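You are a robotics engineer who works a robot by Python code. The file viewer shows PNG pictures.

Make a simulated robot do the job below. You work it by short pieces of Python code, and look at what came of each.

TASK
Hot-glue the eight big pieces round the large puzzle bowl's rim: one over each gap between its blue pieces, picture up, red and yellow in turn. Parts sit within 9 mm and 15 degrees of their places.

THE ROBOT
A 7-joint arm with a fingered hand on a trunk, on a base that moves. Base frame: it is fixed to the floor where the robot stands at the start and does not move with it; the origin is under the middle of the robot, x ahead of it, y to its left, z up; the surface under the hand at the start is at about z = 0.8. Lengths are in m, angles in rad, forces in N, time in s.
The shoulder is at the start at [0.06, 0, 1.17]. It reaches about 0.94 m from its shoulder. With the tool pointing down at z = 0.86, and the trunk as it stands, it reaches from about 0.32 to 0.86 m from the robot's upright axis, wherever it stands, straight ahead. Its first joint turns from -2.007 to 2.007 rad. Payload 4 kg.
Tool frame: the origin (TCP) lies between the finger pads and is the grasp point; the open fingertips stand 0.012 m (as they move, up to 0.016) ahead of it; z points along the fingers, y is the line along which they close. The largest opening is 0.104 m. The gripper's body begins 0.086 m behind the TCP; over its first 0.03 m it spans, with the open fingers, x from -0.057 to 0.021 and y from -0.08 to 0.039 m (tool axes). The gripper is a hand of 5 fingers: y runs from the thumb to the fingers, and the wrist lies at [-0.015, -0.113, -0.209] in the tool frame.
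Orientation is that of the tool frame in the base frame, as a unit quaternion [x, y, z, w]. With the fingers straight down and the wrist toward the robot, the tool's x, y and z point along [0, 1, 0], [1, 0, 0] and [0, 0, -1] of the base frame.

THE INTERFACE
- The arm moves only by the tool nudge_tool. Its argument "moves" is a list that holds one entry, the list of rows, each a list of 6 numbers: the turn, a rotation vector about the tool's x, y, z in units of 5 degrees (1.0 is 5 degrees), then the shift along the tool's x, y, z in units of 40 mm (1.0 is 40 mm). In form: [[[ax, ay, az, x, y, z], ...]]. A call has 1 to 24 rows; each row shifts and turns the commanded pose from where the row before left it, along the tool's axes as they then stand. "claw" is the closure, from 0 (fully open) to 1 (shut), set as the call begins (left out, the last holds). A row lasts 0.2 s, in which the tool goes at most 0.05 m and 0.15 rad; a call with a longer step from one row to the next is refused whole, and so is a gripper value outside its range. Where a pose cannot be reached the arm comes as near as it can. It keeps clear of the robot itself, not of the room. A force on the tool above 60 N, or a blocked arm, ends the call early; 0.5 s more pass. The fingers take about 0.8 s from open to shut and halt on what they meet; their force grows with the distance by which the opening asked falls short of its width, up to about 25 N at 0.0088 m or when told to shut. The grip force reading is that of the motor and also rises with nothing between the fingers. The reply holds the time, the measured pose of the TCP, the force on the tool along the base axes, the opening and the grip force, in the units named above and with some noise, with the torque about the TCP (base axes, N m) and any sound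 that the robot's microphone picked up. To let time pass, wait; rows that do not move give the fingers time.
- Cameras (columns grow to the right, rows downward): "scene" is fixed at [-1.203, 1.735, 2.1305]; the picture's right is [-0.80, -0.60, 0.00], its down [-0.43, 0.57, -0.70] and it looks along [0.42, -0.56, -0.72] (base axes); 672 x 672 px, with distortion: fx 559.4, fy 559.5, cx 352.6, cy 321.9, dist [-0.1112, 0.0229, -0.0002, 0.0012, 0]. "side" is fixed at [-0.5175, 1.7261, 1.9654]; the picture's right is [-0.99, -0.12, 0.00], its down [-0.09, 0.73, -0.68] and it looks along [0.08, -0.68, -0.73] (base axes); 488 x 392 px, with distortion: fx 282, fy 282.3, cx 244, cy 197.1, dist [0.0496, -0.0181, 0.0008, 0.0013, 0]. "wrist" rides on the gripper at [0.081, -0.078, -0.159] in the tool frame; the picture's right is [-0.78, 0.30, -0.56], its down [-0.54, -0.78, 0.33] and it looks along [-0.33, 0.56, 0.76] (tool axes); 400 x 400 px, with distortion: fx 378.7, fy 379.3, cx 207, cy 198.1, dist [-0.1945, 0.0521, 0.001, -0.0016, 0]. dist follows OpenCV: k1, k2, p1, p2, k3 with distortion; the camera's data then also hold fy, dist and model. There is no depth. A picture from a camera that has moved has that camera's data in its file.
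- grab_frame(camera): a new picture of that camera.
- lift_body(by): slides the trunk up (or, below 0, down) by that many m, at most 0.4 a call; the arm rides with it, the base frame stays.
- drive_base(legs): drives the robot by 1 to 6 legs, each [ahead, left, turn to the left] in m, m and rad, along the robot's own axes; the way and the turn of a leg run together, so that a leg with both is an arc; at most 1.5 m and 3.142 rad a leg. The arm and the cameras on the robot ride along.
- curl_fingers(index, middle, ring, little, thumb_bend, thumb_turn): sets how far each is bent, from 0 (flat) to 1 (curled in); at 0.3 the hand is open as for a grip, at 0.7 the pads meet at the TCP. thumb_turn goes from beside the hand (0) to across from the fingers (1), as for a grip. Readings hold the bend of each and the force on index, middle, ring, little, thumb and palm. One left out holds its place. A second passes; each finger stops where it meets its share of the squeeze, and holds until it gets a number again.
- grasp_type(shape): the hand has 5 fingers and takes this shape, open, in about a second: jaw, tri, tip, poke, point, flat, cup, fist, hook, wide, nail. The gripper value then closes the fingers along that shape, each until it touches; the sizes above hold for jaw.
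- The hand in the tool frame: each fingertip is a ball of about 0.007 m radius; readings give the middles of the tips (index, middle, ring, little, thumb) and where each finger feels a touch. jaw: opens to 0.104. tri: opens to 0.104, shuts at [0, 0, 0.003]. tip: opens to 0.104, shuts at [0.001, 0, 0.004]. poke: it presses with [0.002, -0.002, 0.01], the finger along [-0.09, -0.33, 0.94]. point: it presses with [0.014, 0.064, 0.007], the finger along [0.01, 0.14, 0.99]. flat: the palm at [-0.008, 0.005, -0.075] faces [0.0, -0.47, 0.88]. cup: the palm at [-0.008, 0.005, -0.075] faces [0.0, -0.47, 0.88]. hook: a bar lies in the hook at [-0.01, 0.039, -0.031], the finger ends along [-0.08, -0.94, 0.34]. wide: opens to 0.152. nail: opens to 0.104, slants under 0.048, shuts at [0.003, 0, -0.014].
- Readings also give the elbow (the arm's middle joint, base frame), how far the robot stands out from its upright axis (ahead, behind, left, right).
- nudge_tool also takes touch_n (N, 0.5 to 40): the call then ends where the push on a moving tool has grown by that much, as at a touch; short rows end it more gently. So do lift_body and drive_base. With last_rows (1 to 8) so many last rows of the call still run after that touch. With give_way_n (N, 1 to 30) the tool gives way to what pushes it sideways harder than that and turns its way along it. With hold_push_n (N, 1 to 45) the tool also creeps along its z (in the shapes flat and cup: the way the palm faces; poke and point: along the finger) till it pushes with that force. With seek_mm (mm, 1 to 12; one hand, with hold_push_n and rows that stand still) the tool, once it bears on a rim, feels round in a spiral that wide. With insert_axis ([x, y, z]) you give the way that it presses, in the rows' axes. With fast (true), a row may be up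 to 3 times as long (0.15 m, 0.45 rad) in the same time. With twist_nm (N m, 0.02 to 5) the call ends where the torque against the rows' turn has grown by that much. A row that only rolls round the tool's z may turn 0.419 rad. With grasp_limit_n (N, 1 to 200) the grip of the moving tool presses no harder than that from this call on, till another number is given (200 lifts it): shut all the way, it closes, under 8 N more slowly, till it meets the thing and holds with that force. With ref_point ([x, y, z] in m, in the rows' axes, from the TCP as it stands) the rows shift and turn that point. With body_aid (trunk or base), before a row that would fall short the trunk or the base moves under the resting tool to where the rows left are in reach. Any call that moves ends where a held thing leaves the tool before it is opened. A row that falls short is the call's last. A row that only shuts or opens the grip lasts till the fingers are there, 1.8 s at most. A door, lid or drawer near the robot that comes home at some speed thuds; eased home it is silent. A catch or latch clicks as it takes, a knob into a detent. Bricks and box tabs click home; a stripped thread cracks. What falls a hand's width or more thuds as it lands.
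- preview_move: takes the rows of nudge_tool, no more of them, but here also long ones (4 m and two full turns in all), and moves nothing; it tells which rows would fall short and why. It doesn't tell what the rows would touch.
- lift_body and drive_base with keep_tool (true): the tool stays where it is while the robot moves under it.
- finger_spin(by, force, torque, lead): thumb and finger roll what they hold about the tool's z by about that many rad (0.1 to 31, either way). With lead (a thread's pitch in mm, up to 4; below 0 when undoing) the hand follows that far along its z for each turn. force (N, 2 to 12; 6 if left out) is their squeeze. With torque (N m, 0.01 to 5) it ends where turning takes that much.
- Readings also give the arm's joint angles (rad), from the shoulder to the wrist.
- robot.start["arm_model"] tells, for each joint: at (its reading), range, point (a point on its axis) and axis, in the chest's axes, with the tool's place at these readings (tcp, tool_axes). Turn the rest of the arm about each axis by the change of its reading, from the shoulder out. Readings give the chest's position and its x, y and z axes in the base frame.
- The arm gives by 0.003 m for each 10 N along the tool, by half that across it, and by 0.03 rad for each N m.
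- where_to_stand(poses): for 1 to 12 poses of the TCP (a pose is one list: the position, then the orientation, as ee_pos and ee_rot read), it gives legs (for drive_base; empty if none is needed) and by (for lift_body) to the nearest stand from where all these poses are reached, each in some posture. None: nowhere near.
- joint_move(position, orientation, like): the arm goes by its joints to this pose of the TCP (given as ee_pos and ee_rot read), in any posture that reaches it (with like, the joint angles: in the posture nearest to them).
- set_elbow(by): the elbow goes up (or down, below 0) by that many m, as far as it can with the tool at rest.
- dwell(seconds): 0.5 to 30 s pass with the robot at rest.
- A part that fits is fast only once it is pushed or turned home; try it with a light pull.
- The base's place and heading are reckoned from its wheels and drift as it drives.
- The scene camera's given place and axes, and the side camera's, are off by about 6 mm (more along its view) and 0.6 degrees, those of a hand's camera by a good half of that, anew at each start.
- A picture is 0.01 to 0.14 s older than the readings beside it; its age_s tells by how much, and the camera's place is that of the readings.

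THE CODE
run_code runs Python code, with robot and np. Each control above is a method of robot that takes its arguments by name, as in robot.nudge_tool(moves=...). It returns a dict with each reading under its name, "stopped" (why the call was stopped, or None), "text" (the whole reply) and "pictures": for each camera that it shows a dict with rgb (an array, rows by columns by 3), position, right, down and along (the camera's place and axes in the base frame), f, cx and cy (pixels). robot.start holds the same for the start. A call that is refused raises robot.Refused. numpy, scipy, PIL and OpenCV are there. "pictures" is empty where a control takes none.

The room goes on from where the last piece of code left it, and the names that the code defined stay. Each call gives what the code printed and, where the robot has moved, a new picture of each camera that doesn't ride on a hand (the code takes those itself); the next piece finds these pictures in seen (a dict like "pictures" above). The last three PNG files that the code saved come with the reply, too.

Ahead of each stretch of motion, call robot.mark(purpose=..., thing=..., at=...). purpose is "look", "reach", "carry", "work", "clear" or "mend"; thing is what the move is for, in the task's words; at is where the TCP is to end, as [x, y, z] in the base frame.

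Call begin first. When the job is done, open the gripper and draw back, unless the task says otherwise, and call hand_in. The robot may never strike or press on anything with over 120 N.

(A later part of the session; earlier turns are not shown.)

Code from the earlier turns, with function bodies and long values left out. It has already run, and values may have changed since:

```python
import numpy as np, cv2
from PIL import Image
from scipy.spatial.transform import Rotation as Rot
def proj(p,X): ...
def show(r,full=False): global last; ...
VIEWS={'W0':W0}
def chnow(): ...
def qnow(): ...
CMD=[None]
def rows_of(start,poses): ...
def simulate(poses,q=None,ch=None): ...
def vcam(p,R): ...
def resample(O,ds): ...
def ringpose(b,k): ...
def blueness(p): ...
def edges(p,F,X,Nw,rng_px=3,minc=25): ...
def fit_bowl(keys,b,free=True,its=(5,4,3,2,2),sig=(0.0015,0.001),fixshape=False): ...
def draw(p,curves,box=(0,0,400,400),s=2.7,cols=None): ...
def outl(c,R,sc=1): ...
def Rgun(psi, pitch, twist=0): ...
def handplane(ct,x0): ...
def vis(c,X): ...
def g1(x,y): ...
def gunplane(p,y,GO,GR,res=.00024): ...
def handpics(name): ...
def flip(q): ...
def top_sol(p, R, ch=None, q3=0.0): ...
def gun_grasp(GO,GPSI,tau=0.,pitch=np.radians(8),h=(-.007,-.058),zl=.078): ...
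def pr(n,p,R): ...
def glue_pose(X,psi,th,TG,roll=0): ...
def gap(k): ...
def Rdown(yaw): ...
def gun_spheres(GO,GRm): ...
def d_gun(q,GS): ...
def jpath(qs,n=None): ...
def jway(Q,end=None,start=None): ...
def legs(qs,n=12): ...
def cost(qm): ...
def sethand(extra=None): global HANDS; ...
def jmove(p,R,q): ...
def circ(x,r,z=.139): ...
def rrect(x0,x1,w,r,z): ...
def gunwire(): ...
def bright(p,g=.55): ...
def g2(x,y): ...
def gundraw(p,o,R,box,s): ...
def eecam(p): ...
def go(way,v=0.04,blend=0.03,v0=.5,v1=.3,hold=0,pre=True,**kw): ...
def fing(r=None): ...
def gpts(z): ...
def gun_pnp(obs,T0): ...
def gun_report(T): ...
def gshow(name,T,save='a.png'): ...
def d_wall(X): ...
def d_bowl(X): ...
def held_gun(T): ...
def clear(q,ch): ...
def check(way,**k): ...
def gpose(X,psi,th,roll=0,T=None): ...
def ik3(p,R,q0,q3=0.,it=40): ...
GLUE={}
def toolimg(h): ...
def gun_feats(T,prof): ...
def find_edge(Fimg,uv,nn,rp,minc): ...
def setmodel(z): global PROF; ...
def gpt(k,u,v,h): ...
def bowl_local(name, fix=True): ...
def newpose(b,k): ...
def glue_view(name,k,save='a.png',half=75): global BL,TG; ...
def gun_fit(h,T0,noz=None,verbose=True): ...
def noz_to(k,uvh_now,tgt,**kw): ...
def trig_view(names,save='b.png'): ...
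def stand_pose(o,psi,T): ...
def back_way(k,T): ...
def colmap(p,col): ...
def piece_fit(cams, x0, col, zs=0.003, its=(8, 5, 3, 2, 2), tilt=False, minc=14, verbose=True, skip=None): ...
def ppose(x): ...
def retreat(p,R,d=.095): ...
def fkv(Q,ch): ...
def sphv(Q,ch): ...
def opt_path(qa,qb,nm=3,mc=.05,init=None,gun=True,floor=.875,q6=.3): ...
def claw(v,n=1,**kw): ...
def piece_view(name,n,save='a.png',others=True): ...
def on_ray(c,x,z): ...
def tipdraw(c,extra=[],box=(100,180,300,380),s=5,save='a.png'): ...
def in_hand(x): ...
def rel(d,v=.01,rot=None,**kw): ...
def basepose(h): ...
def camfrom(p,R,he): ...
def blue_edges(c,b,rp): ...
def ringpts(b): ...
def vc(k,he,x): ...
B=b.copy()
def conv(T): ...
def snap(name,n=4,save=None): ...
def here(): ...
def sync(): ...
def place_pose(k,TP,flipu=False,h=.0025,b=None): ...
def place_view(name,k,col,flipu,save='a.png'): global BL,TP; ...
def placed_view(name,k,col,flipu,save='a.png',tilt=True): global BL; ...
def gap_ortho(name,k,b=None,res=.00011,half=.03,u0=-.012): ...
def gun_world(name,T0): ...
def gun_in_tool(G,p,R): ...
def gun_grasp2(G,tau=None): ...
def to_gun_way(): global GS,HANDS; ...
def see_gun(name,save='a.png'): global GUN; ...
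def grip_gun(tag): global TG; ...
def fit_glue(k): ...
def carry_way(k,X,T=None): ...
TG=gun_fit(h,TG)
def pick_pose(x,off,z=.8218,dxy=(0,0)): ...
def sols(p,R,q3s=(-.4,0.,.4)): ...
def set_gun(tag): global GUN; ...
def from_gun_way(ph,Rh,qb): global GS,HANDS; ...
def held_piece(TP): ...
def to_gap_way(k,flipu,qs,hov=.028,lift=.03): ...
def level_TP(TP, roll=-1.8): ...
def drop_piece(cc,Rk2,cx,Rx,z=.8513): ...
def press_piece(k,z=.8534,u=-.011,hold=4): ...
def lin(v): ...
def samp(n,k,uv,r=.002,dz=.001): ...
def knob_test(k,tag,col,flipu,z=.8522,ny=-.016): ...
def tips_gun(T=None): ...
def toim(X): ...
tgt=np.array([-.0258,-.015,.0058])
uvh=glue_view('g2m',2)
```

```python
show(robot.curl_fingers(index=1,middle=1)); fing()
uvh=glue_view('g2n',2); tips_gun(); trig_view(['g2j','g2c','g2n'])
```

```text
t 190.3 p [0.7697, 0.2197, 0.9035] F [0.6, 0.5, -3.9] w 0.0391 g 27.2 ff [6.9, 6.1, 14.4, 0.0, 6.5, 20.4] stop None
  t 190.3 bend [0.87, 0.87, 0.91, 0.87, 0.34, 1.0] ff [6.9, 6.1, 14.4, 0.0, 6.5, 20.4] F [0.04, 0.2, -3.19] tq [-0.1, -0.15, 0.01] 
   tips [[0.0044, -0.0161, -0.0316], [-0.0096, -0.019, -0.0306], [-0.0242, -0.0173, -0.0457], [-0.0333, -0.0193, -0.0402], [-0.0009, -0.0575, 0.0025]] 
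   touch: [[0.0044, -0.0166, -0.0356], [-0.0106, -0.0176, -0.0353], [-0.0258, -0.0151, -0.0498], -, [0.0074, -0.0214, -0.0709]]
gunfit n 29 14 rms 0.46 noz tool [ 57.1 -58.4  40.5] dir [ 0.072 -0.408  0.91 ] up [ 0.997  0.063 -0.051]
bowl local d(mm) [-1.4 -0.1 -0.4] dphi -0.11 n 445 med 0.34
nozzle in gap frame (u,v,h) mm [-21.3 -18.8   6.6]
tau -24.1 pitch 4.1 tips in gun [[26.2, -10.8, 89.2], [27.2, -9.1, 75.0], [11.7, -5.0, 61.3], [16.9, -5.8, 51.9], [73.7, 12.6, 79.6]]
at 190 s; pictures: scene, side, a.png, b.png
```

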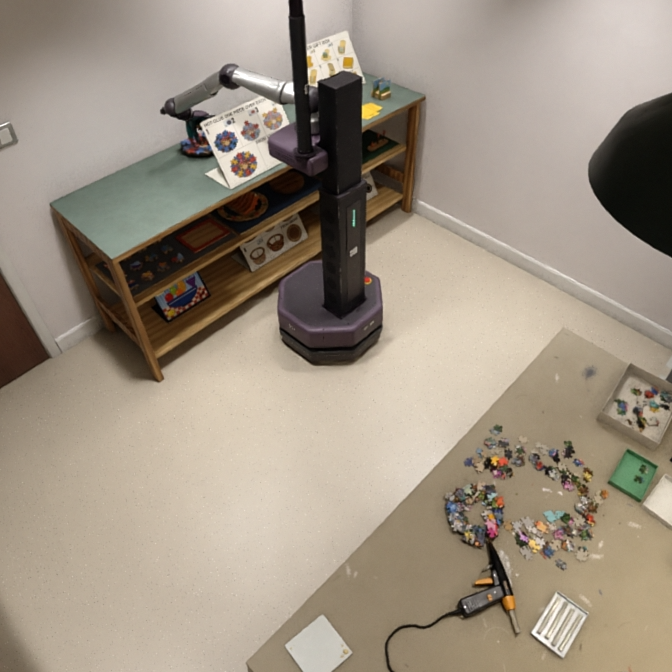

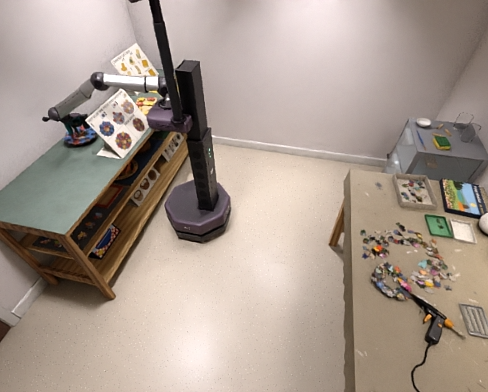

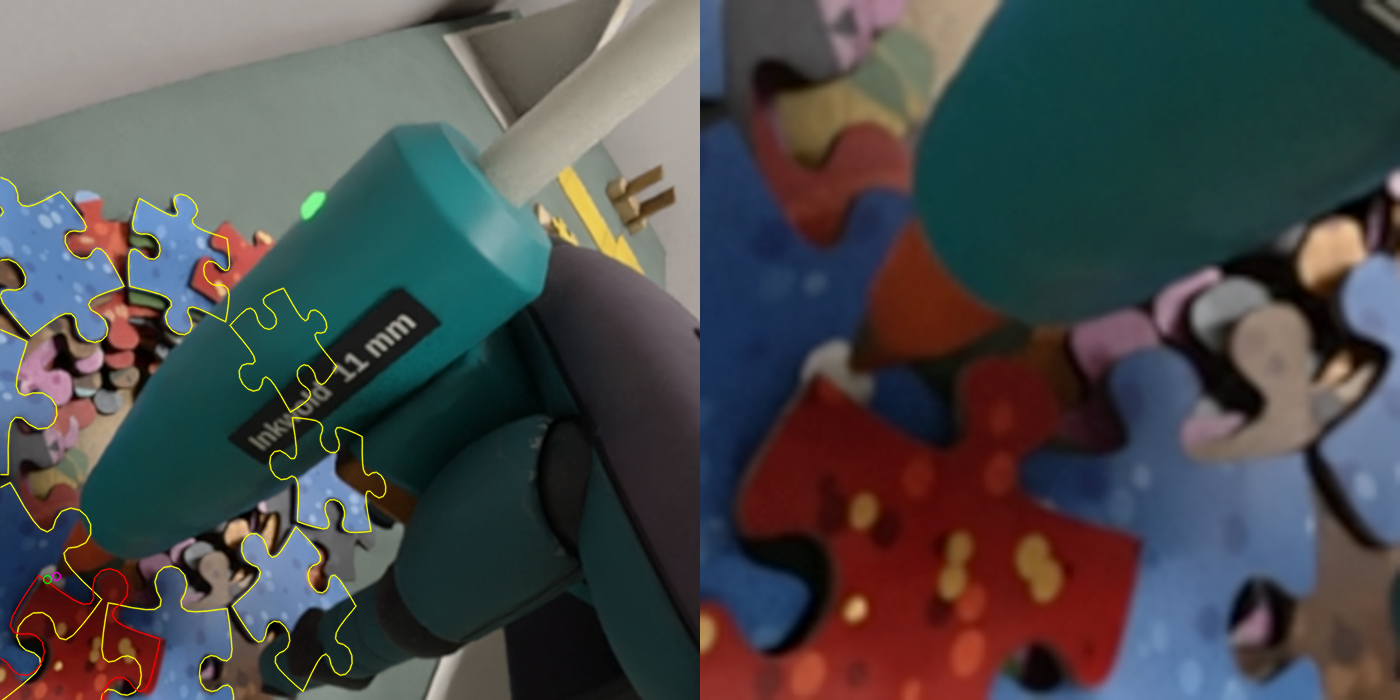

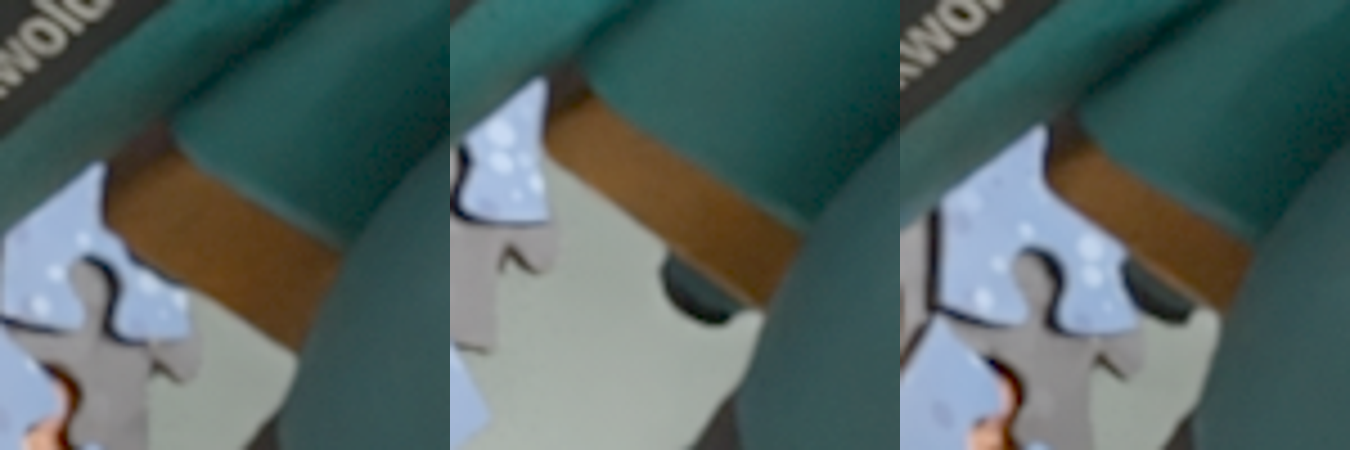

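```python
noz_to(2,uvh,[-.0208,-.009,.0064],v=.005,v0=.9,v1=.7); fing()
show(robot.curl_fingers(index=.848,middle=.848)); fing()
uvh=glue_view('g2o',2); tips_gun(); trig_view(['g2j','g2n','g2o'])
```

```text
t 191.4 p [0.7616, 0.2176, 0.9028] F [0.3, -0.4, -3.0] w 0.0391 g 27.2 ff [6.9, 6.2, 14.5, 0.0, 6.9, 20.2] stop None
  err [0.0008 0.0007 0.0002] [0.0063 0.0005 0.0002] q [-0.325, 1.4, 0.148, 0.721, 2.15, -1.396, -1.208]
   ['touch: [[0.0044, -0.0159, -0.0355], [-0.0098, -0.0176, -0.0353], [-0.0251, -0.0158, -0.0492], -, [0.0083, -0.0218, -0.0709]]']
  t 191.4 bend [0.87, 0.87, 0.92, 0.87, 0.34, 1.0] ff [6.9, 6.2, 14.5, 0.0, 6.9, 20.2] F [0.3, -0.4, -3.0] tq [-0.1, -0.15, -0.02] 
   tips [[0.0036, -0.0161, -0.0316], [-0.0096, -0.019, -0.0306], [-0.0239, -0.0167, -0.0472], [-0.0333, -0.0193, -0.0402], [-0.0009, -0.0575, 0.0025]] 
   touch: [[0.0044, -0.0159, -0.0355], [-0.0098, -0.0176, -0.0353], [-0.0251, -0.0158, -0.0492], -, [0.0083, -0.0218, -0.0709]]
t 192.3 p [0.7614, 0.2176, 0.9027] F [-0.5, -0.1, -3.5] w 0.0342 g 15.4 ff [0.0, 0.0, 16.0, 0.0, 4.4, 10.7] stop None
  t 192.3 bend [0.84, 0.83, 0.91, 0.87, 0.34, 1.0] ff [0.0, 0.0, 16.0, 0.0, 4.4, 10.7] F [0.04, -0.12, -3.42] tq [-0.05, -0.17, 0.03] 
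   tips [[0.0041, -0.0158, -0.0223], [-0.01, -0.0172, -0.022], [-0.0241, -0.0169, -0.0459], [-0.0333, -0.0193, -0.0402], [-0.0009, -0.0575, 0.0025]] 
   touch: [-, -, [-0.0254, -0.0159, -0.048], -, [0.0083, -0.0221, -0.0718]]
gunfit n 31 15 rms 0.45 noz tool [ 56.1 -58.7  41.3] dir [ 0.066 -0.411  0.909] up [ 0.997  0.074 -0.039]
bowl local d(mm) [-0.4  0.3 -0.6] dphi -0.08 n 384 med 0.32
nozzle in gap frame (u,v,h) mm [-21.2  -7.5   5.2]
tau -24.3 pitch 3.8 tips in gun [[33.9, -15.3, 89.2], [33.8, -14.9, 75.0], [11.0, -6.0, 61.9], [16.6, -6.6, 52.3], [73.2, 12.0, 80.1]]
at 192 s; pictures: scene, side, a.png, b.png
```

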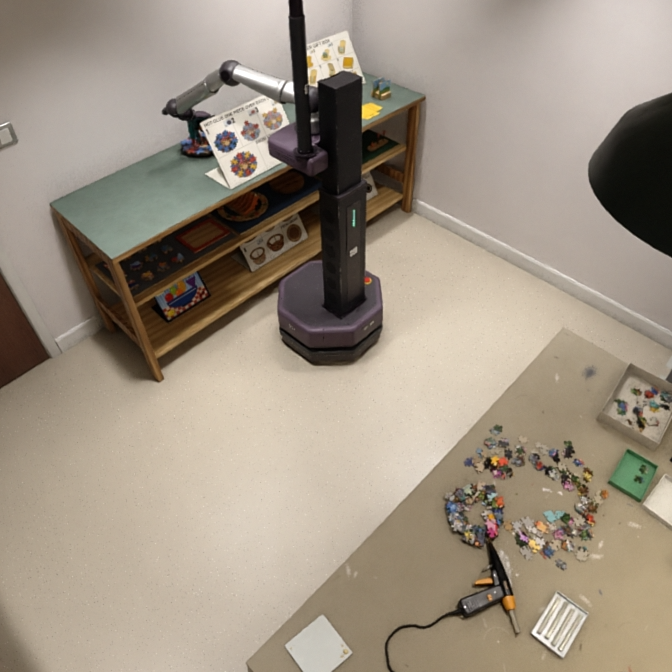

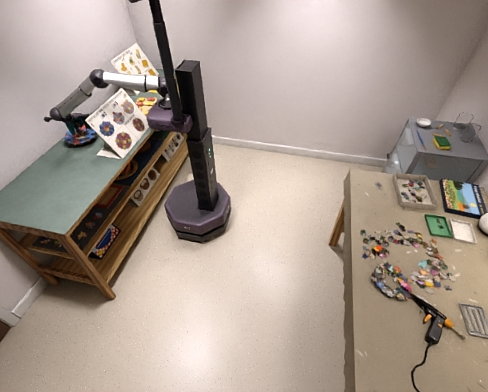

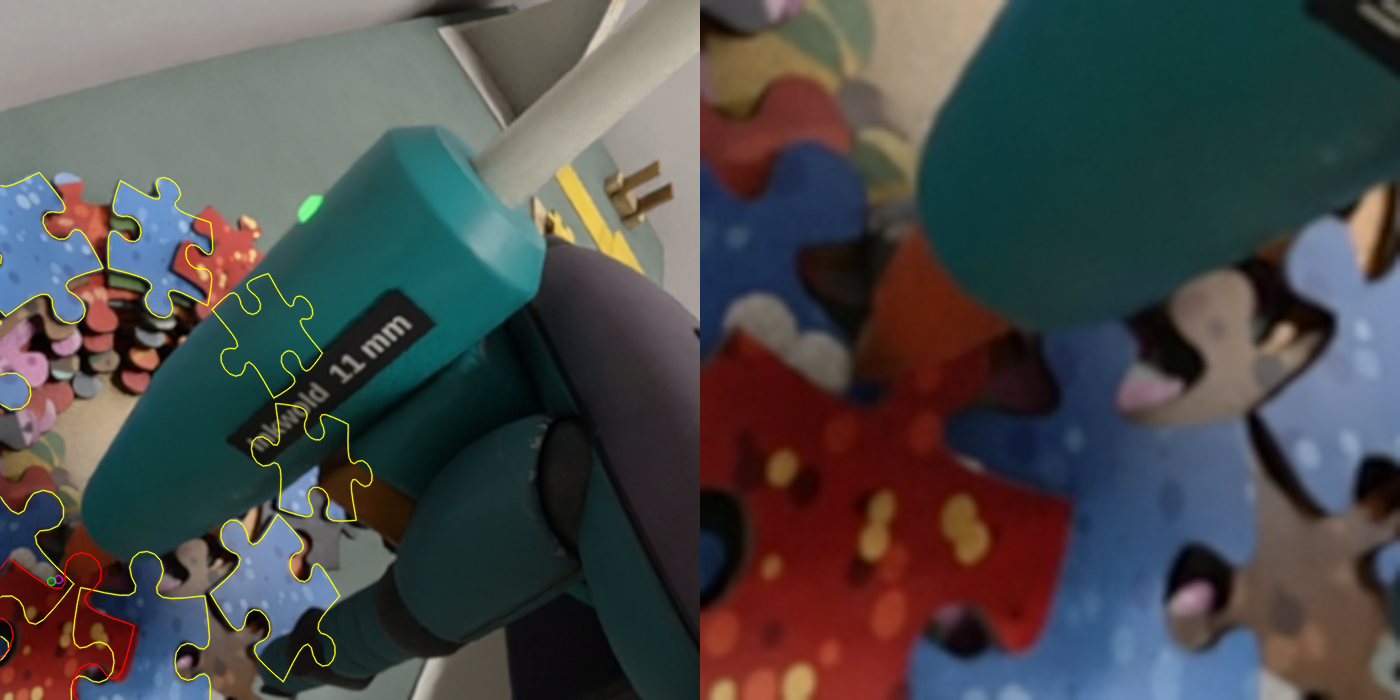

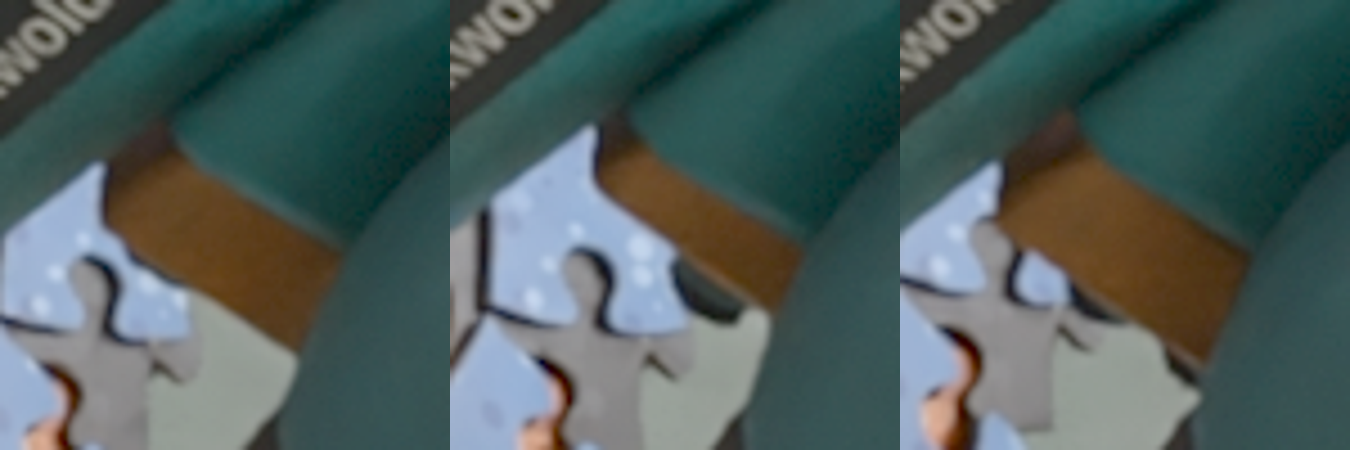

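```python
robot.mark(purpose='work',thing='press the red piece into the fresh glue',at=(CMD[0][0]+newpose(B,2)[1]@(np.array([-.012,-.006,.0005])-uvh)).round(3).tolist())
noz_to(2,uvh,[[-.018,-.007,.007],[-.012,-.006,.006],[-.012,-.006,.0005]],v=.005,blend=.002,v0=.8,v1=.4,hold=2); fing()
uvh=glue_view('g2p',2); tips_gun()
```

```text
t 193.7 p [0.758, 0.226, 0.9011] F [-0.8, -0.5, 1.9] w 0.0341 g 17.2 ff [0.1, 0.0, 15.6, 0.0, 5.0, 13.5] stop None
  err [0.0006 0.0004 0.0032] [ 0.0086 -0.0035 -0.0015] q [-0.337, 1.401, 0.155, 0.724, 2.15, -1.4, -1.19]
   ['touch: [-, -, [-0.0261, -0.0158, -0.0481], -, [0.0081, -0.0213, -0.0712]]']
  t 193.7 bend [0.84, 0.83, 0.91, 0.87, 0.34, 1.0] ff [0.1, 0.0, 15.6, 0.0, 5.0, 13.5] F [-0.86, -1.02, 1.62] tq [0.18, -0.29, -0.03] 
   tips [[0.0035, -0.0159, -0.0217], [-0.01, -0.0172, -0.022], [-0.0241, -0.0169, -0.0459], [-0.0333, -0.0193, -0.0402], [-0.0009, -0.0575, 0.0025]] 
   touch: [-, -, [-0.0261, -0.0158, -0.0481], -, [0.0081, -0.0213, -0.0712]]
gunfit n 29 15 rms 0.49 noz tool [ 57.1 -58.7  40.4] dir [ 0.074 -0.414  0.907] up [ 0.996  0.073 -0.048]
bowl local d(mm) [-0.6  0.7 -0.1] dphi -1.16 n 408 med 0.36
nozzle in gap frame (u,v,h) mm [-11.9  -7.2   4.2]
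tau -24.5 pitch 4.3 tips in gun [[34.7, -15.4, 88.1], [34.0, -14.7, 74.6], [11.1, -5.7, 61.7], [16.6, -6.3, 52.1], [73.6, 12.0, 79.5]]
at 194 s; pictures: scene, side, a.png
```

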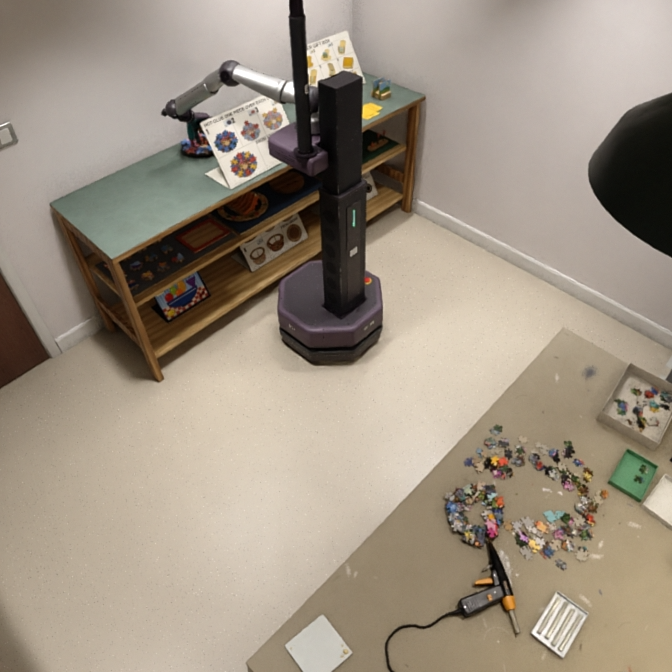

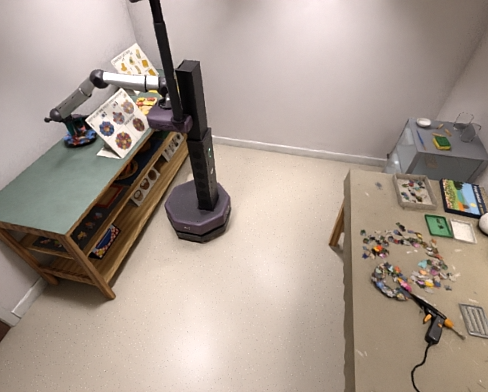

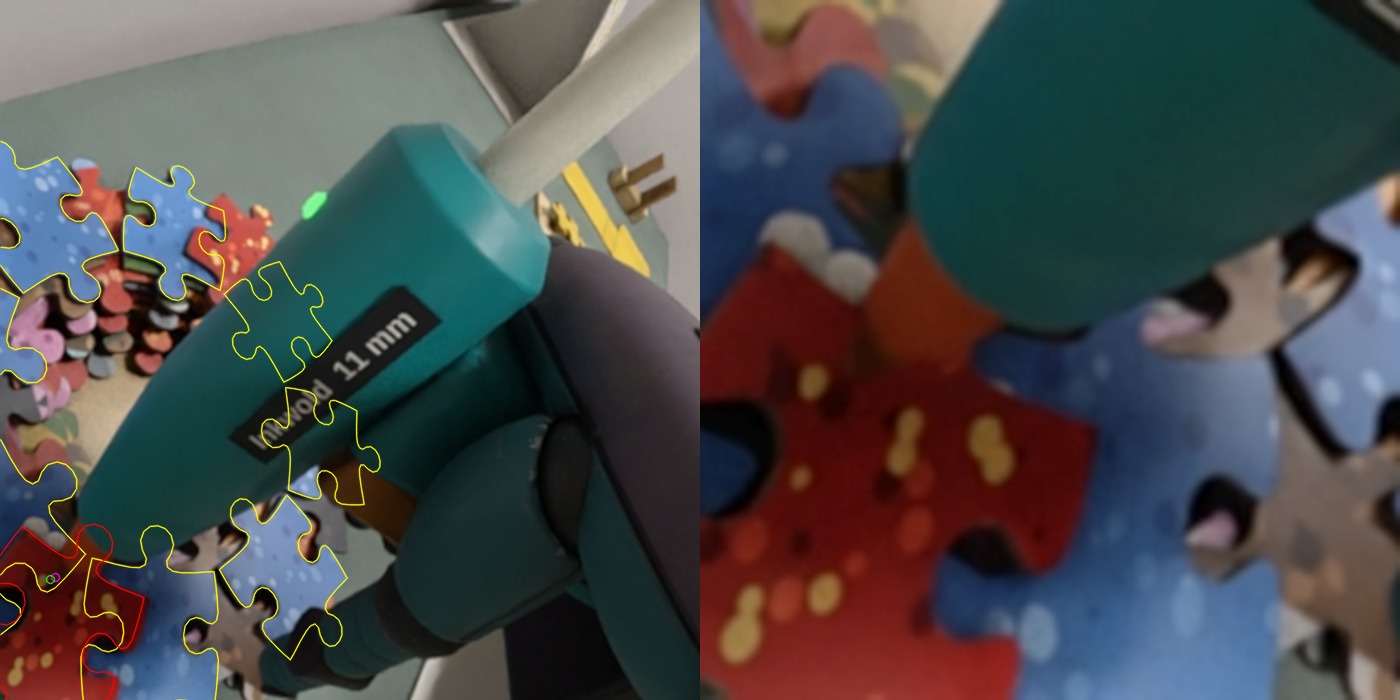

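```python
show(robot.dwell(seconds=3)); fing()
u0=np.array([uvh[0],uvh[1],uvh[2]-.0035])   # commanded nozzle place lies below the measured one while it presses
robot.mark(purpose='work',thing='check the bond of the red piece',at=(CMD[0][0]+newpose(B,2)[1]@(np.array([.0295,.0008,.003])-u0)).round(3).tolist())
noz_to(2,u0,[[uvh[0],uvh[1],.012],[.0295,.0008,.012],[.0295,.0008,.008]],v=.014,blend=.003,v0=.4,v1=.3); fing()
uvh=glue_view('g2q',2); tips_gun()
```

```text
t 197.0 p [0.758, 0.2263, 0.9008] F [-0.9, -1.0, 3.2] w 0.0341 g 17.3 ff [0.0, 0.0, 15.9, 0.0, 5.0, 13.5] stop None
  t 197.0 bend [0.84, 0.83, 0.91, 0.87, 0.34, 1.0] ff [0.0, 0.0, 15.9, 0.0, 5.0, 13.5] F [-0.32, -1.3, 1.73] tq [0.21, -0.35, -0.06] 
   tips [[0.0035, -0.0159, -0.0217], [-0.01, -0.0172, -0.022], [-0.0241, -0.0169, -0.0459], [-0.0333, -0.0193, -0.0402], [-0.0009, -0.0575, 0.0025]] 
   touch: [-, -, [-0.0266, -0.0153, -0.0485], -, [0.0074, -0.0221, -0.0712]]
t 198.6 p [0.7405, 0.2644, 0.9054] F [0.5, 0.2, -3.5] w 0.0341 g 15.3 ff [0.0, 0.0, 16.0, 0.1, 4.1, 10.4] stop None
  err [-0.0002  0.0002  0.0002] [0.0041 0.0022 0.0001] q [-0.391, 1.375, 0.178, 0.766, 2.154, -1.445, -1.138]
   ['touch: [-, -, [-0.0262, -0.0158, -0.0478], -, [0.0076, -0.0216, -0.0715]]']
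  t 198.6 bend [0.84, 0.83, 0.91, 0.87, 0.34, 1.0] ff [0.0, 0.0, 16.0, 0.1, 4.1, 10.4] F [0.5, 0.2, -3.5] tq [-0.07, -0.12, 0.01] 
   tips [[0.0035, -0.0159, -0.0217], [-0.01, -0.0172, -0.022], [-0.0241, -0.0169, -0.0459], [-0.0333, -0.0193, -0.0402], [-0.0009, -0.0575, 0.0025]] 
   touch: [-, -, [-0.0262, -0.0158, -0.0478], -, [0.0076, -0.0216, -0.0715]]
gunfit n 27 15 rms 0.53 noz tool [ 56.3 -59.1  41.3] dir [ 0.067 -0.416  0.907] up [ 0.997  0.07  -0.041]
bowl local d(mm) [-1.2  1.  -0.3] dphi -1.56 n 430 med 0.30
nozzle in gap frame (u,v,h) mm [28.4  4.3  8.3]
tau -24.7 pitch 3.8 tips in gun [[34.1, -15.1, 88.4], [33.5, -14.5, 74.9], [10.8, -5.4, 61.8], [16.3, -6.0, 52.3], [73.1, 12.2, 80.1]]
at 199 s; pictures: scene, side, a.png
```

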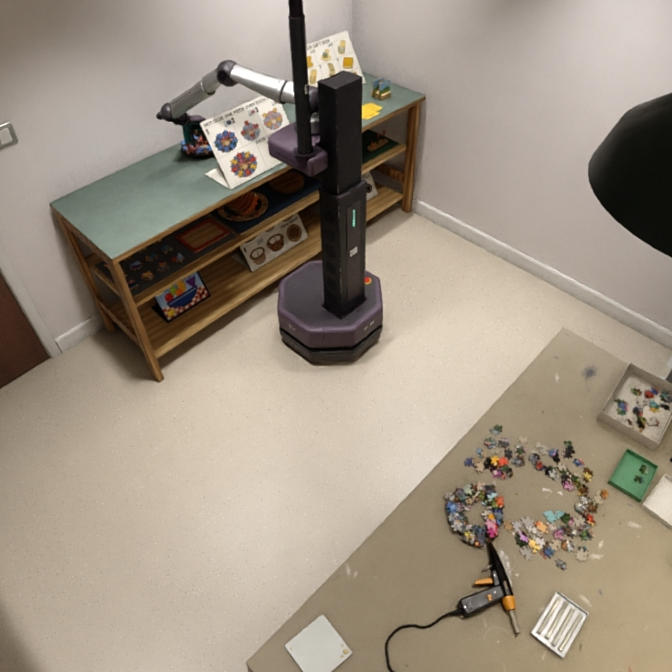

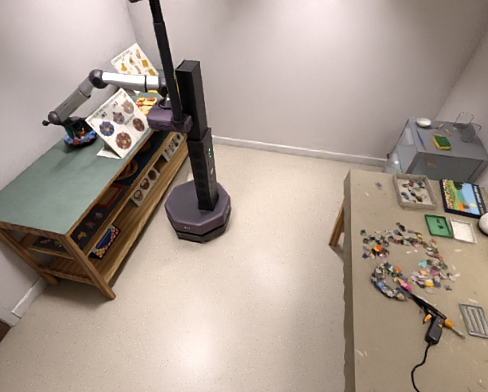

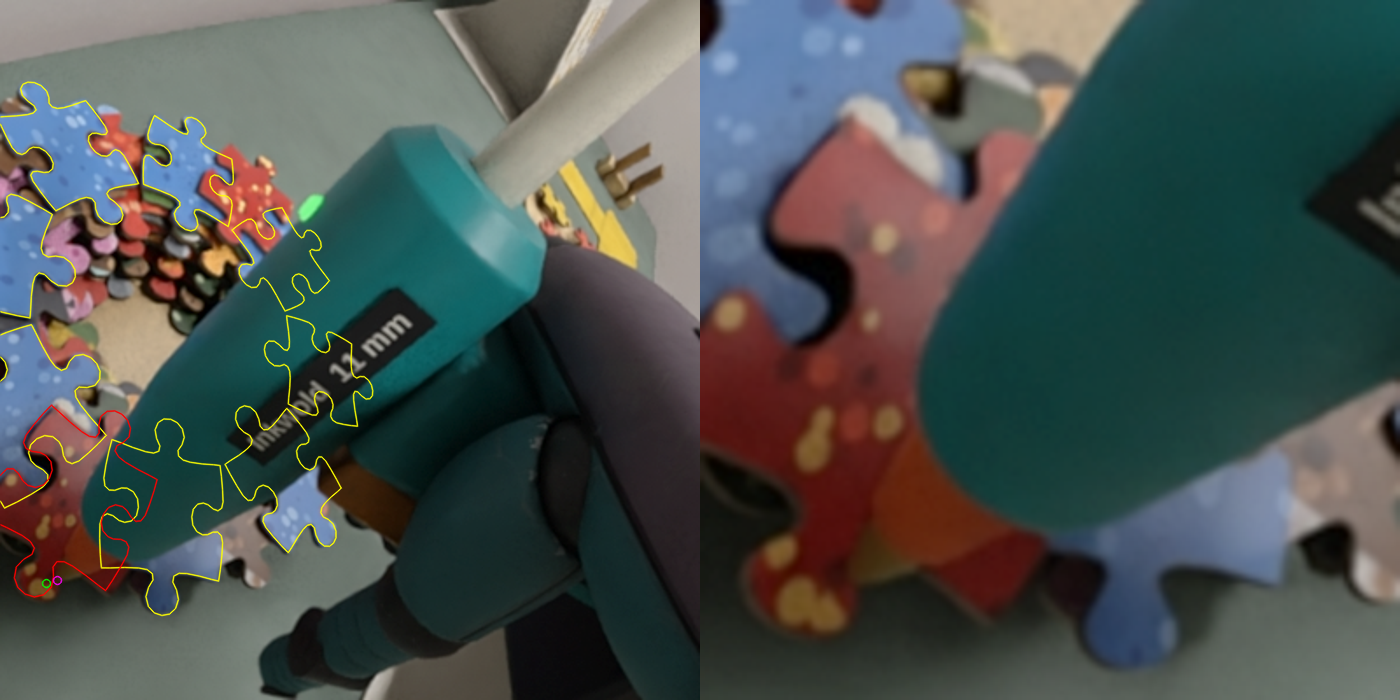

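```python
B[:]=np.r_[B[:2]+[-.0005,.0008],B[2:5],B[5]-np.radians(1.4),B[6:]]
noz_to(2,uvh,[[.029,.0006,.0075],[.029,.0006,.0024]],v=.004,blend=.002,v0=.8,v1=.5,hold=3); fing()
uvh=glue_view('g2r',2); tips_gun()
Image.fromarray(np.hstack([draw(bright(VIEWS[n],.7),[],(0,200,150,370),4.6) for n in ('g2q','g2r')])).save('b.png')
```

```text
t 199.8 p [0.7446, 0.2664, 0.9007] F [1.1, 1.0, -3.4] w 0.0341 g 14.8 ff [0.0, 0.1, 16.0, 0.1, 4.0, 10.5] stop None
  err [0.0004 0.0009 0.0014] [0.0041 0.0022 0.0001] q [-0.393, 1.405, 0.182, 0.723, 2.152, -1.452, -1.148]
   ['touch: [-, -, [-0.0267, -0.0159, -0.0479], -, [0.0081, -0.0221, -0.0715]]']
  t 199.8 bend [0.84, 0.83, 0.91, 0.87, 0.34, 1.0] ff [0.0, 0.1, 16.0, 0.1, 4.0, 10.5] F [0.29, 0.0, -3.8] tq [-0.07, -0.1, -0.01] 
   tips [[0.0035, -0.0159, -0.0217], [-0.01, -0.0172, -0.022], [-0.0241, -0.0169, -0.0459], [-0.0333, -0.0193, -0.0402], [-0.0009, -0.0575, 0.0025]] 
   touch: [-, -, [-0.0267, -0.0159, -0.0479], -, [0.0081, -0.0221, -0.0715]]
gunfit n 27 15 rms 0.50 noz tool [ 56.6 -59.7  41.1] dir [ 0.07  -0.421  0.904] up [ 0.996  0.076 -0.042]
bowl local d(mm) [-1.5  0.5  0.4] dphi -0.10 n 447 med 0.30
nozzle in gap frame (u,v,h) mm [29.9 -0.4  2.2]
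tau -24.9 pitch 4.0 tips in gun [[33.9, -15.6, 88.4], [33.2, -15.0, 74.9], [10.5, -5.9, 61.9], [16.0, -6.6, 52.3], [72.9, 11.5, 79.8]]
at 200 s; pictures: scene, side, a.png, b.png
```

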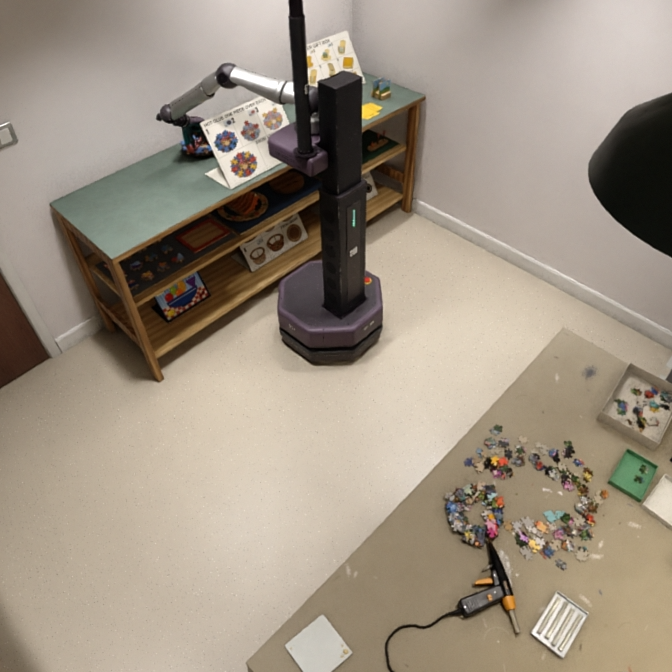

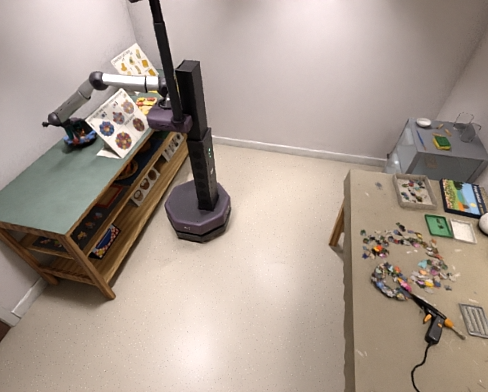

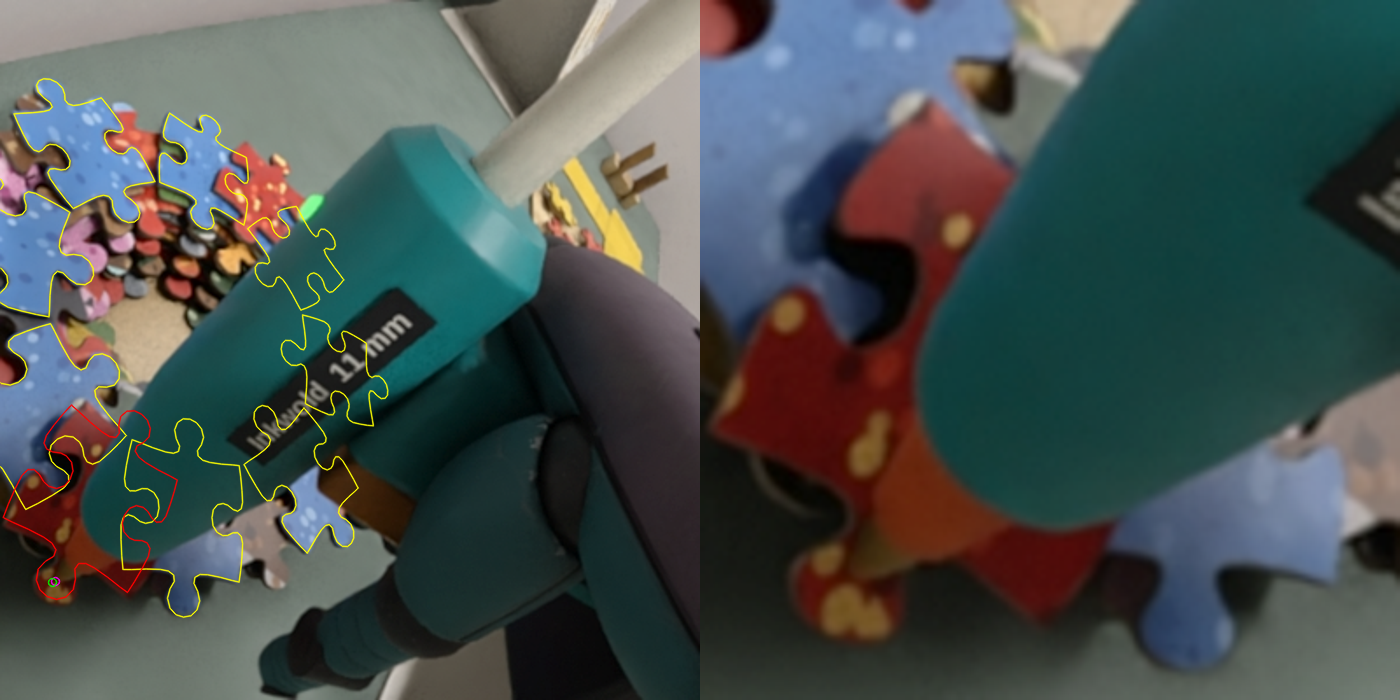

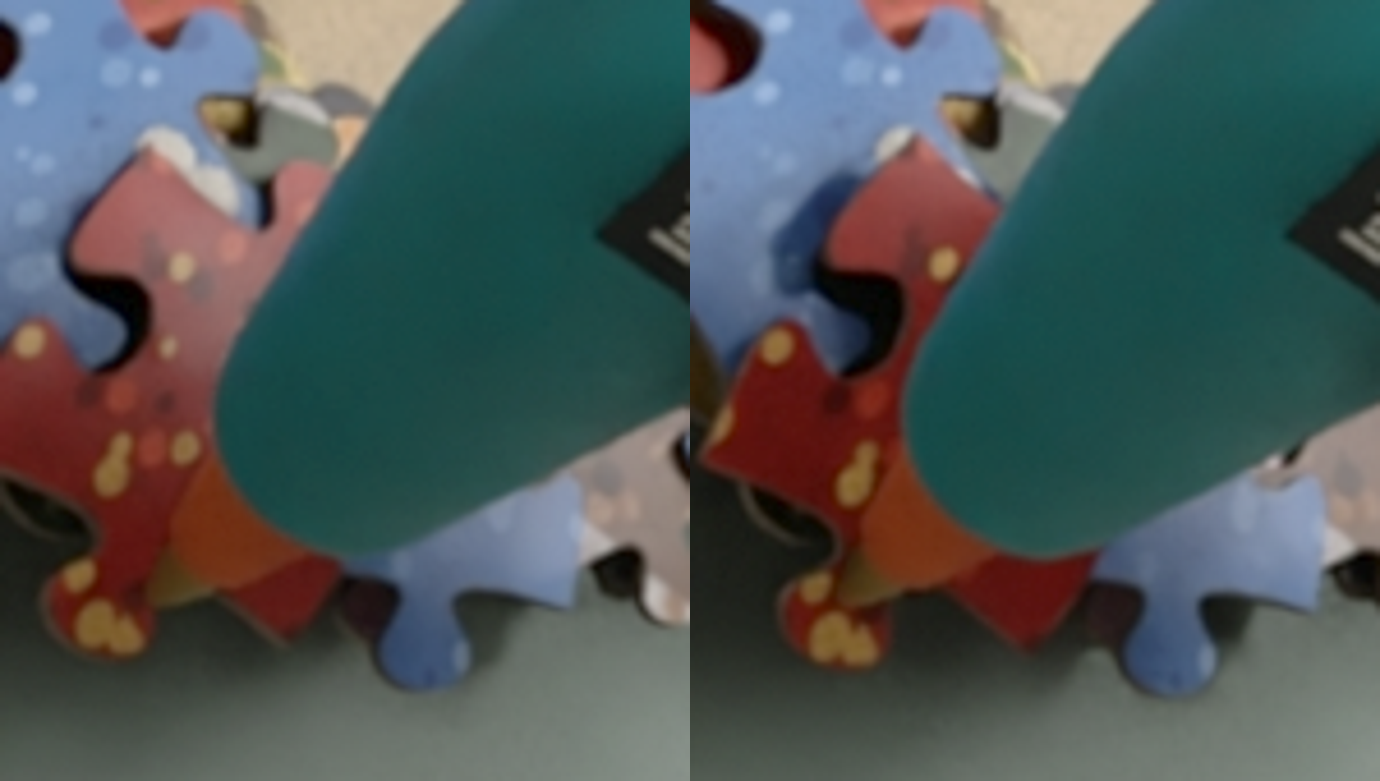

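```python
sync(); ch=chnow(); sethand(held_gun(TG))
def hop_way(k,X,lift=.016,a=None):
    p,R=CMD[0]; a=GLUE[k] if a is None else a; pe,Re=gpose(X,*a)
    return [(p+[0,0,lift],R),(np.r_[pe[:2],max(pe[2],pe[2]+.006)],Re),(pe,Re)]
way=hop_way(6,gpt(6,0,.016,.015)); s,ps,o=check(way,blend=.01,v=.035,v0=.15)
robot.mark(purpose='carry',thing='glue gun',at=way[-1][0].round(3).tolist())
go(way,blend=.01,v=.035,v0=.15); fing(); sync()
uvh=glue_view('g6a',6); tips_gun()
def seat_fit(name,k,col,flipu,x0=None,its=(6,4,3,2,2)):
    c=eecam(VIEWS[name]); cc,Rk=newpose(BL,k); Rk2=Rk@np.diag([-1,-1,1.]) if flipu else Rk; x0=np.zeros(3) if x0 is None else np.array(x0)
    x=piece_fit([c],np.r_[cc+Rk@[x0[0],x0[1],.0023],Rot.from_matrix(Rk2).as_euler('ZYX')+[x0[2],0,0]],col,zs=.0003,its=its,minc=8); cx,Rx=ppose(x)
    r=np.r_[(Rk.T@(cx-cc))[:2],Rot.from_matrix(Rk2.T@Rx).as_euler('ZYX')[0]]; print('seat (u,v) mm',(r[:2]*1e3).round(1),'yaw %.1f'%np.degrees(r[2]))
    u=proj(c,cx); x0=int(np.clip(u[0]-80,0,240));y0=int(np.clip(u[1]-80,0,240))
    Image.fromarray(draw(bright(c,.7),[outl(cx,Rx,B[6])],(x0,y0,x0+160,y0+160),5,[(0,255,255)])).save('b.png'); return r
r6=seat_fit('g6a',6,'r',True)
```

```text
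9 rows; ikerr 0.0002 clear card/wall/table/bowl [0.0555 0.072  0.0496 0.0097] q [-0.19  1.35  0.01  0.87  1.92 -1.1  -1.19] maxdq [0.03 0.02 0.03 0.04 0.04 0.06 0.01] q2max 1.38
t 202.2 p [0.8025, 0.0768, 0.918] F [-0.3, 0.2, -4.6] w 0.0341 g 15.4 ff [0.0, 0.1, 16.4, 0.1, 3.8, 10.3] stop None
  err [ 0.0001 -0.0006 -0.0001] [ 0.005  -0.0052 -0.0022] q [-0.194, 1.333, -0.005, 0.888, 1.939, -1.091, -1.182]
   ['touch: [-, -, [-0.0259, -0.0157, -0.048], -, [0.0074, -0.0207, -0.071]]']
  t 202.2 bend [0.84, 0.83, 0.91, 0.87, 0.34, 1.0] ff [0.0, 0.1, 16.4, 0.1, 3.8, 10.3] F [-0.3, 0.2, -4.6] tq [-0.06, -0.17, -0.03] 
   tips [[0.0035, -0.0159, -0.0217], [-0.01, -0.0172, -0.022], [-0.0248, -0.0166, -0.0453], [-0.0333, -0.0193, -0.0402], [-0.0009, -0.0575, 0.0025]] 
   touch: [-, -, [-0.0259, -0.0157, -0.048], -, [0.0074, -0.0207, -0.071]]
gunfit n 32 15 rms 0.47 noz tool [ 56.2 -58.   41.1] dir [ 0.065 -0.405  0.912] up [ 0.996  0.086 -0.032]
bowl local d(mm) [-0.7 -0.6 -0.1] dphi -0.13 n 39 med 0.39
nozzle in gap frame (u,v,h) mm [ 2.1 17.4 15.8]
tau -23.9 pitch 3.7 tips in gun [[35.1, -16.2, 88.6], [34.4, -15.7, 75.1], [12.0, -7.7, 61.1], [17.2, -7.9, 52.3], [73.7, 11.5, 79.8]]
piece r [0.8191 0.1298 0.8401] ypr [101.9   0.   -0. ] n [64] med 0.44
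seat (u,v) mm [-0.3  0.1] yaw 1.1
at 202 s; pictures: scene, side, a.png, b.png
```

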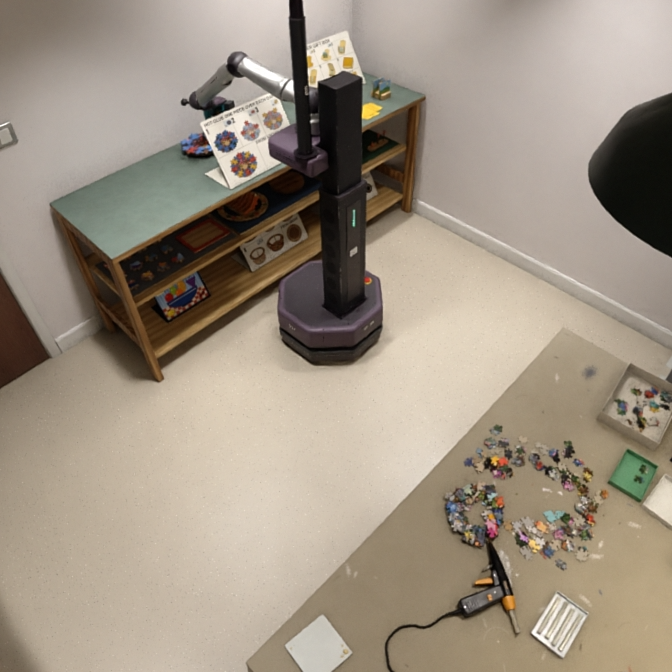

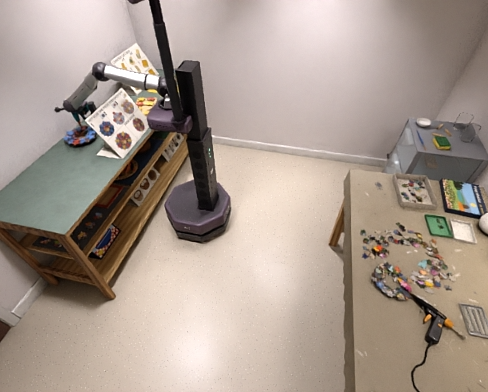

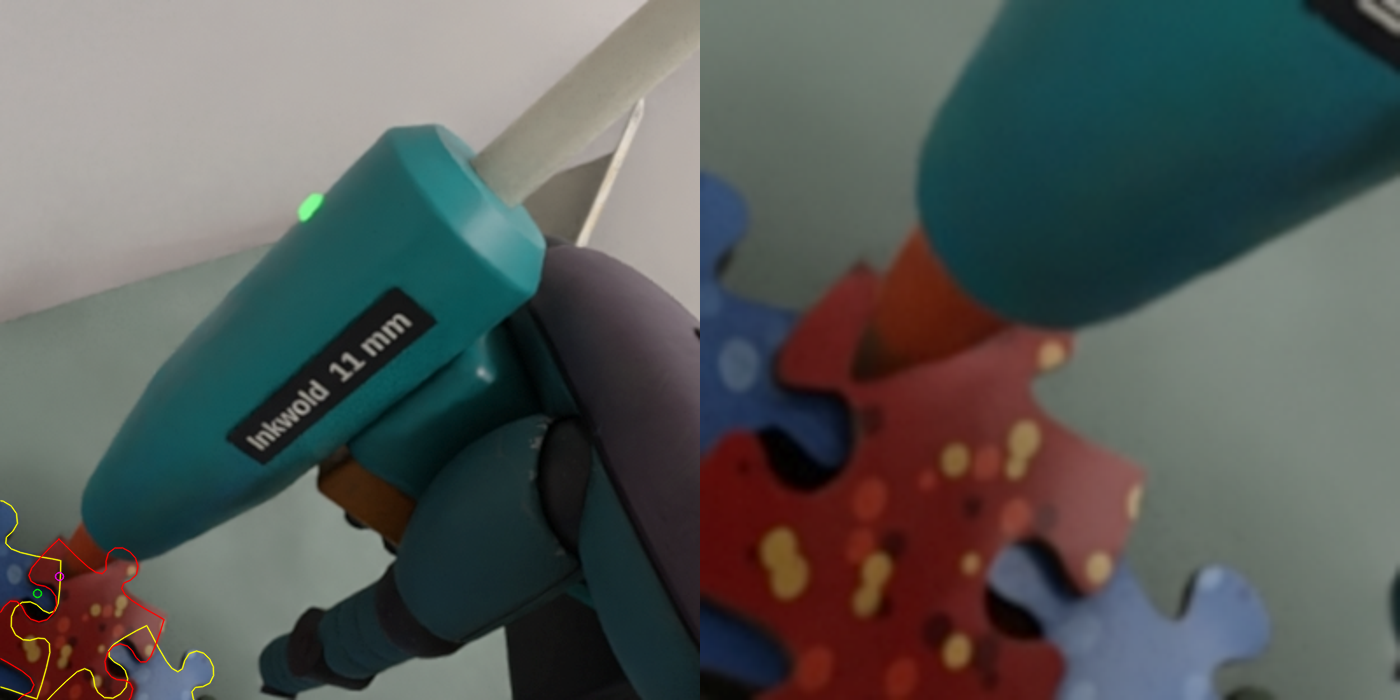

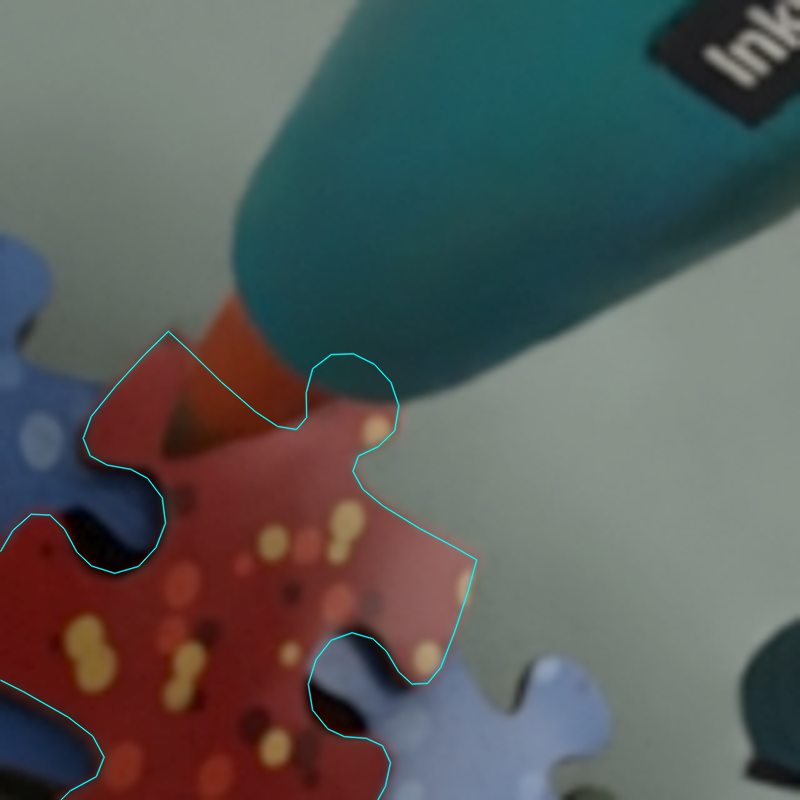

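```python
robot.mark(purpose='mend',thing='slide the loose red piece aside for new glue',at=(CMD[0][0]+newpose(B,6)[1]@(np.array([0,.0045,.003])-uvh)).round(3).tolist())
noz_to(6,uvh,[[-.0003,.0158,.009],[-.0003,.0158,.0032]],v=.006,blend=.002,v0=.8,v1=.35); fing()
uvh=glue_view('g6b',6,half=55); r6=seat_fit('g6b',6,'r',True)
```

```text
t 203.4 p [0.8007, 0.0787, 0.9063] F [-0.3, 0.1, -3.5] w 0.0341 g 15.2 ff [0.1, 0.1, 16.2, 0.0, 3.8, 10.3] stop None
  err [0.0001 0.0002 0.0012] [-0.0028  0.0001 -0.0008] q [-0.197, 1.358, -0.005, 0.881, 1.932, -1.089, -1.161]
   ['touch: [-, -, [-0.0263, -0.0167, -0.0474], -, [0.007, -0.0215, -0.0707]]']
  t 203.4 bend [0.84, 0.83, 0.91, 0.87, 0.34, 1.0] ff [0.1, 0.1, 16.2, 0.0, 3.8, 10.3] F [-0.3, 0.1, -3.5] tq [-0.1, -0.15, 0.0] 
   tips [[0.0035, -0.0159, -0.0217], [-0.01, -0.0172, -0.022], [-0.0248, -0.0166, -0.0453], [-0.0333, -0.0193, -0.0402], [-0.0009, -0.0575, 0.0025]] 
   touch: [-, -, [-0.0263, -0.0167, -0.0474], -, [0.007, -0.0215, -0.0707]]
gunfit n 32 13 rms 0.48 noz tool [ 56.1 -58.2  41.1] dir [ 0.064 -0.406  0.912] up [ 0.996  0.087 -0.031]
bowl local d(mm) [-0.6 -0.3  0.2] dphi 0.07 n 38 med 0.41
nozzle in gap frame (u,v,h) mm [-0.2 15.9  3.6]
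piece r [0.8195 0.1302 0.8405] ypr [102.   0.  -0.] n [84] med 0.31
seat (u,v) mm [-0.3  0.2] yaw 1.0
at 203 s; pictures: scene, side, a.png, b.png
```

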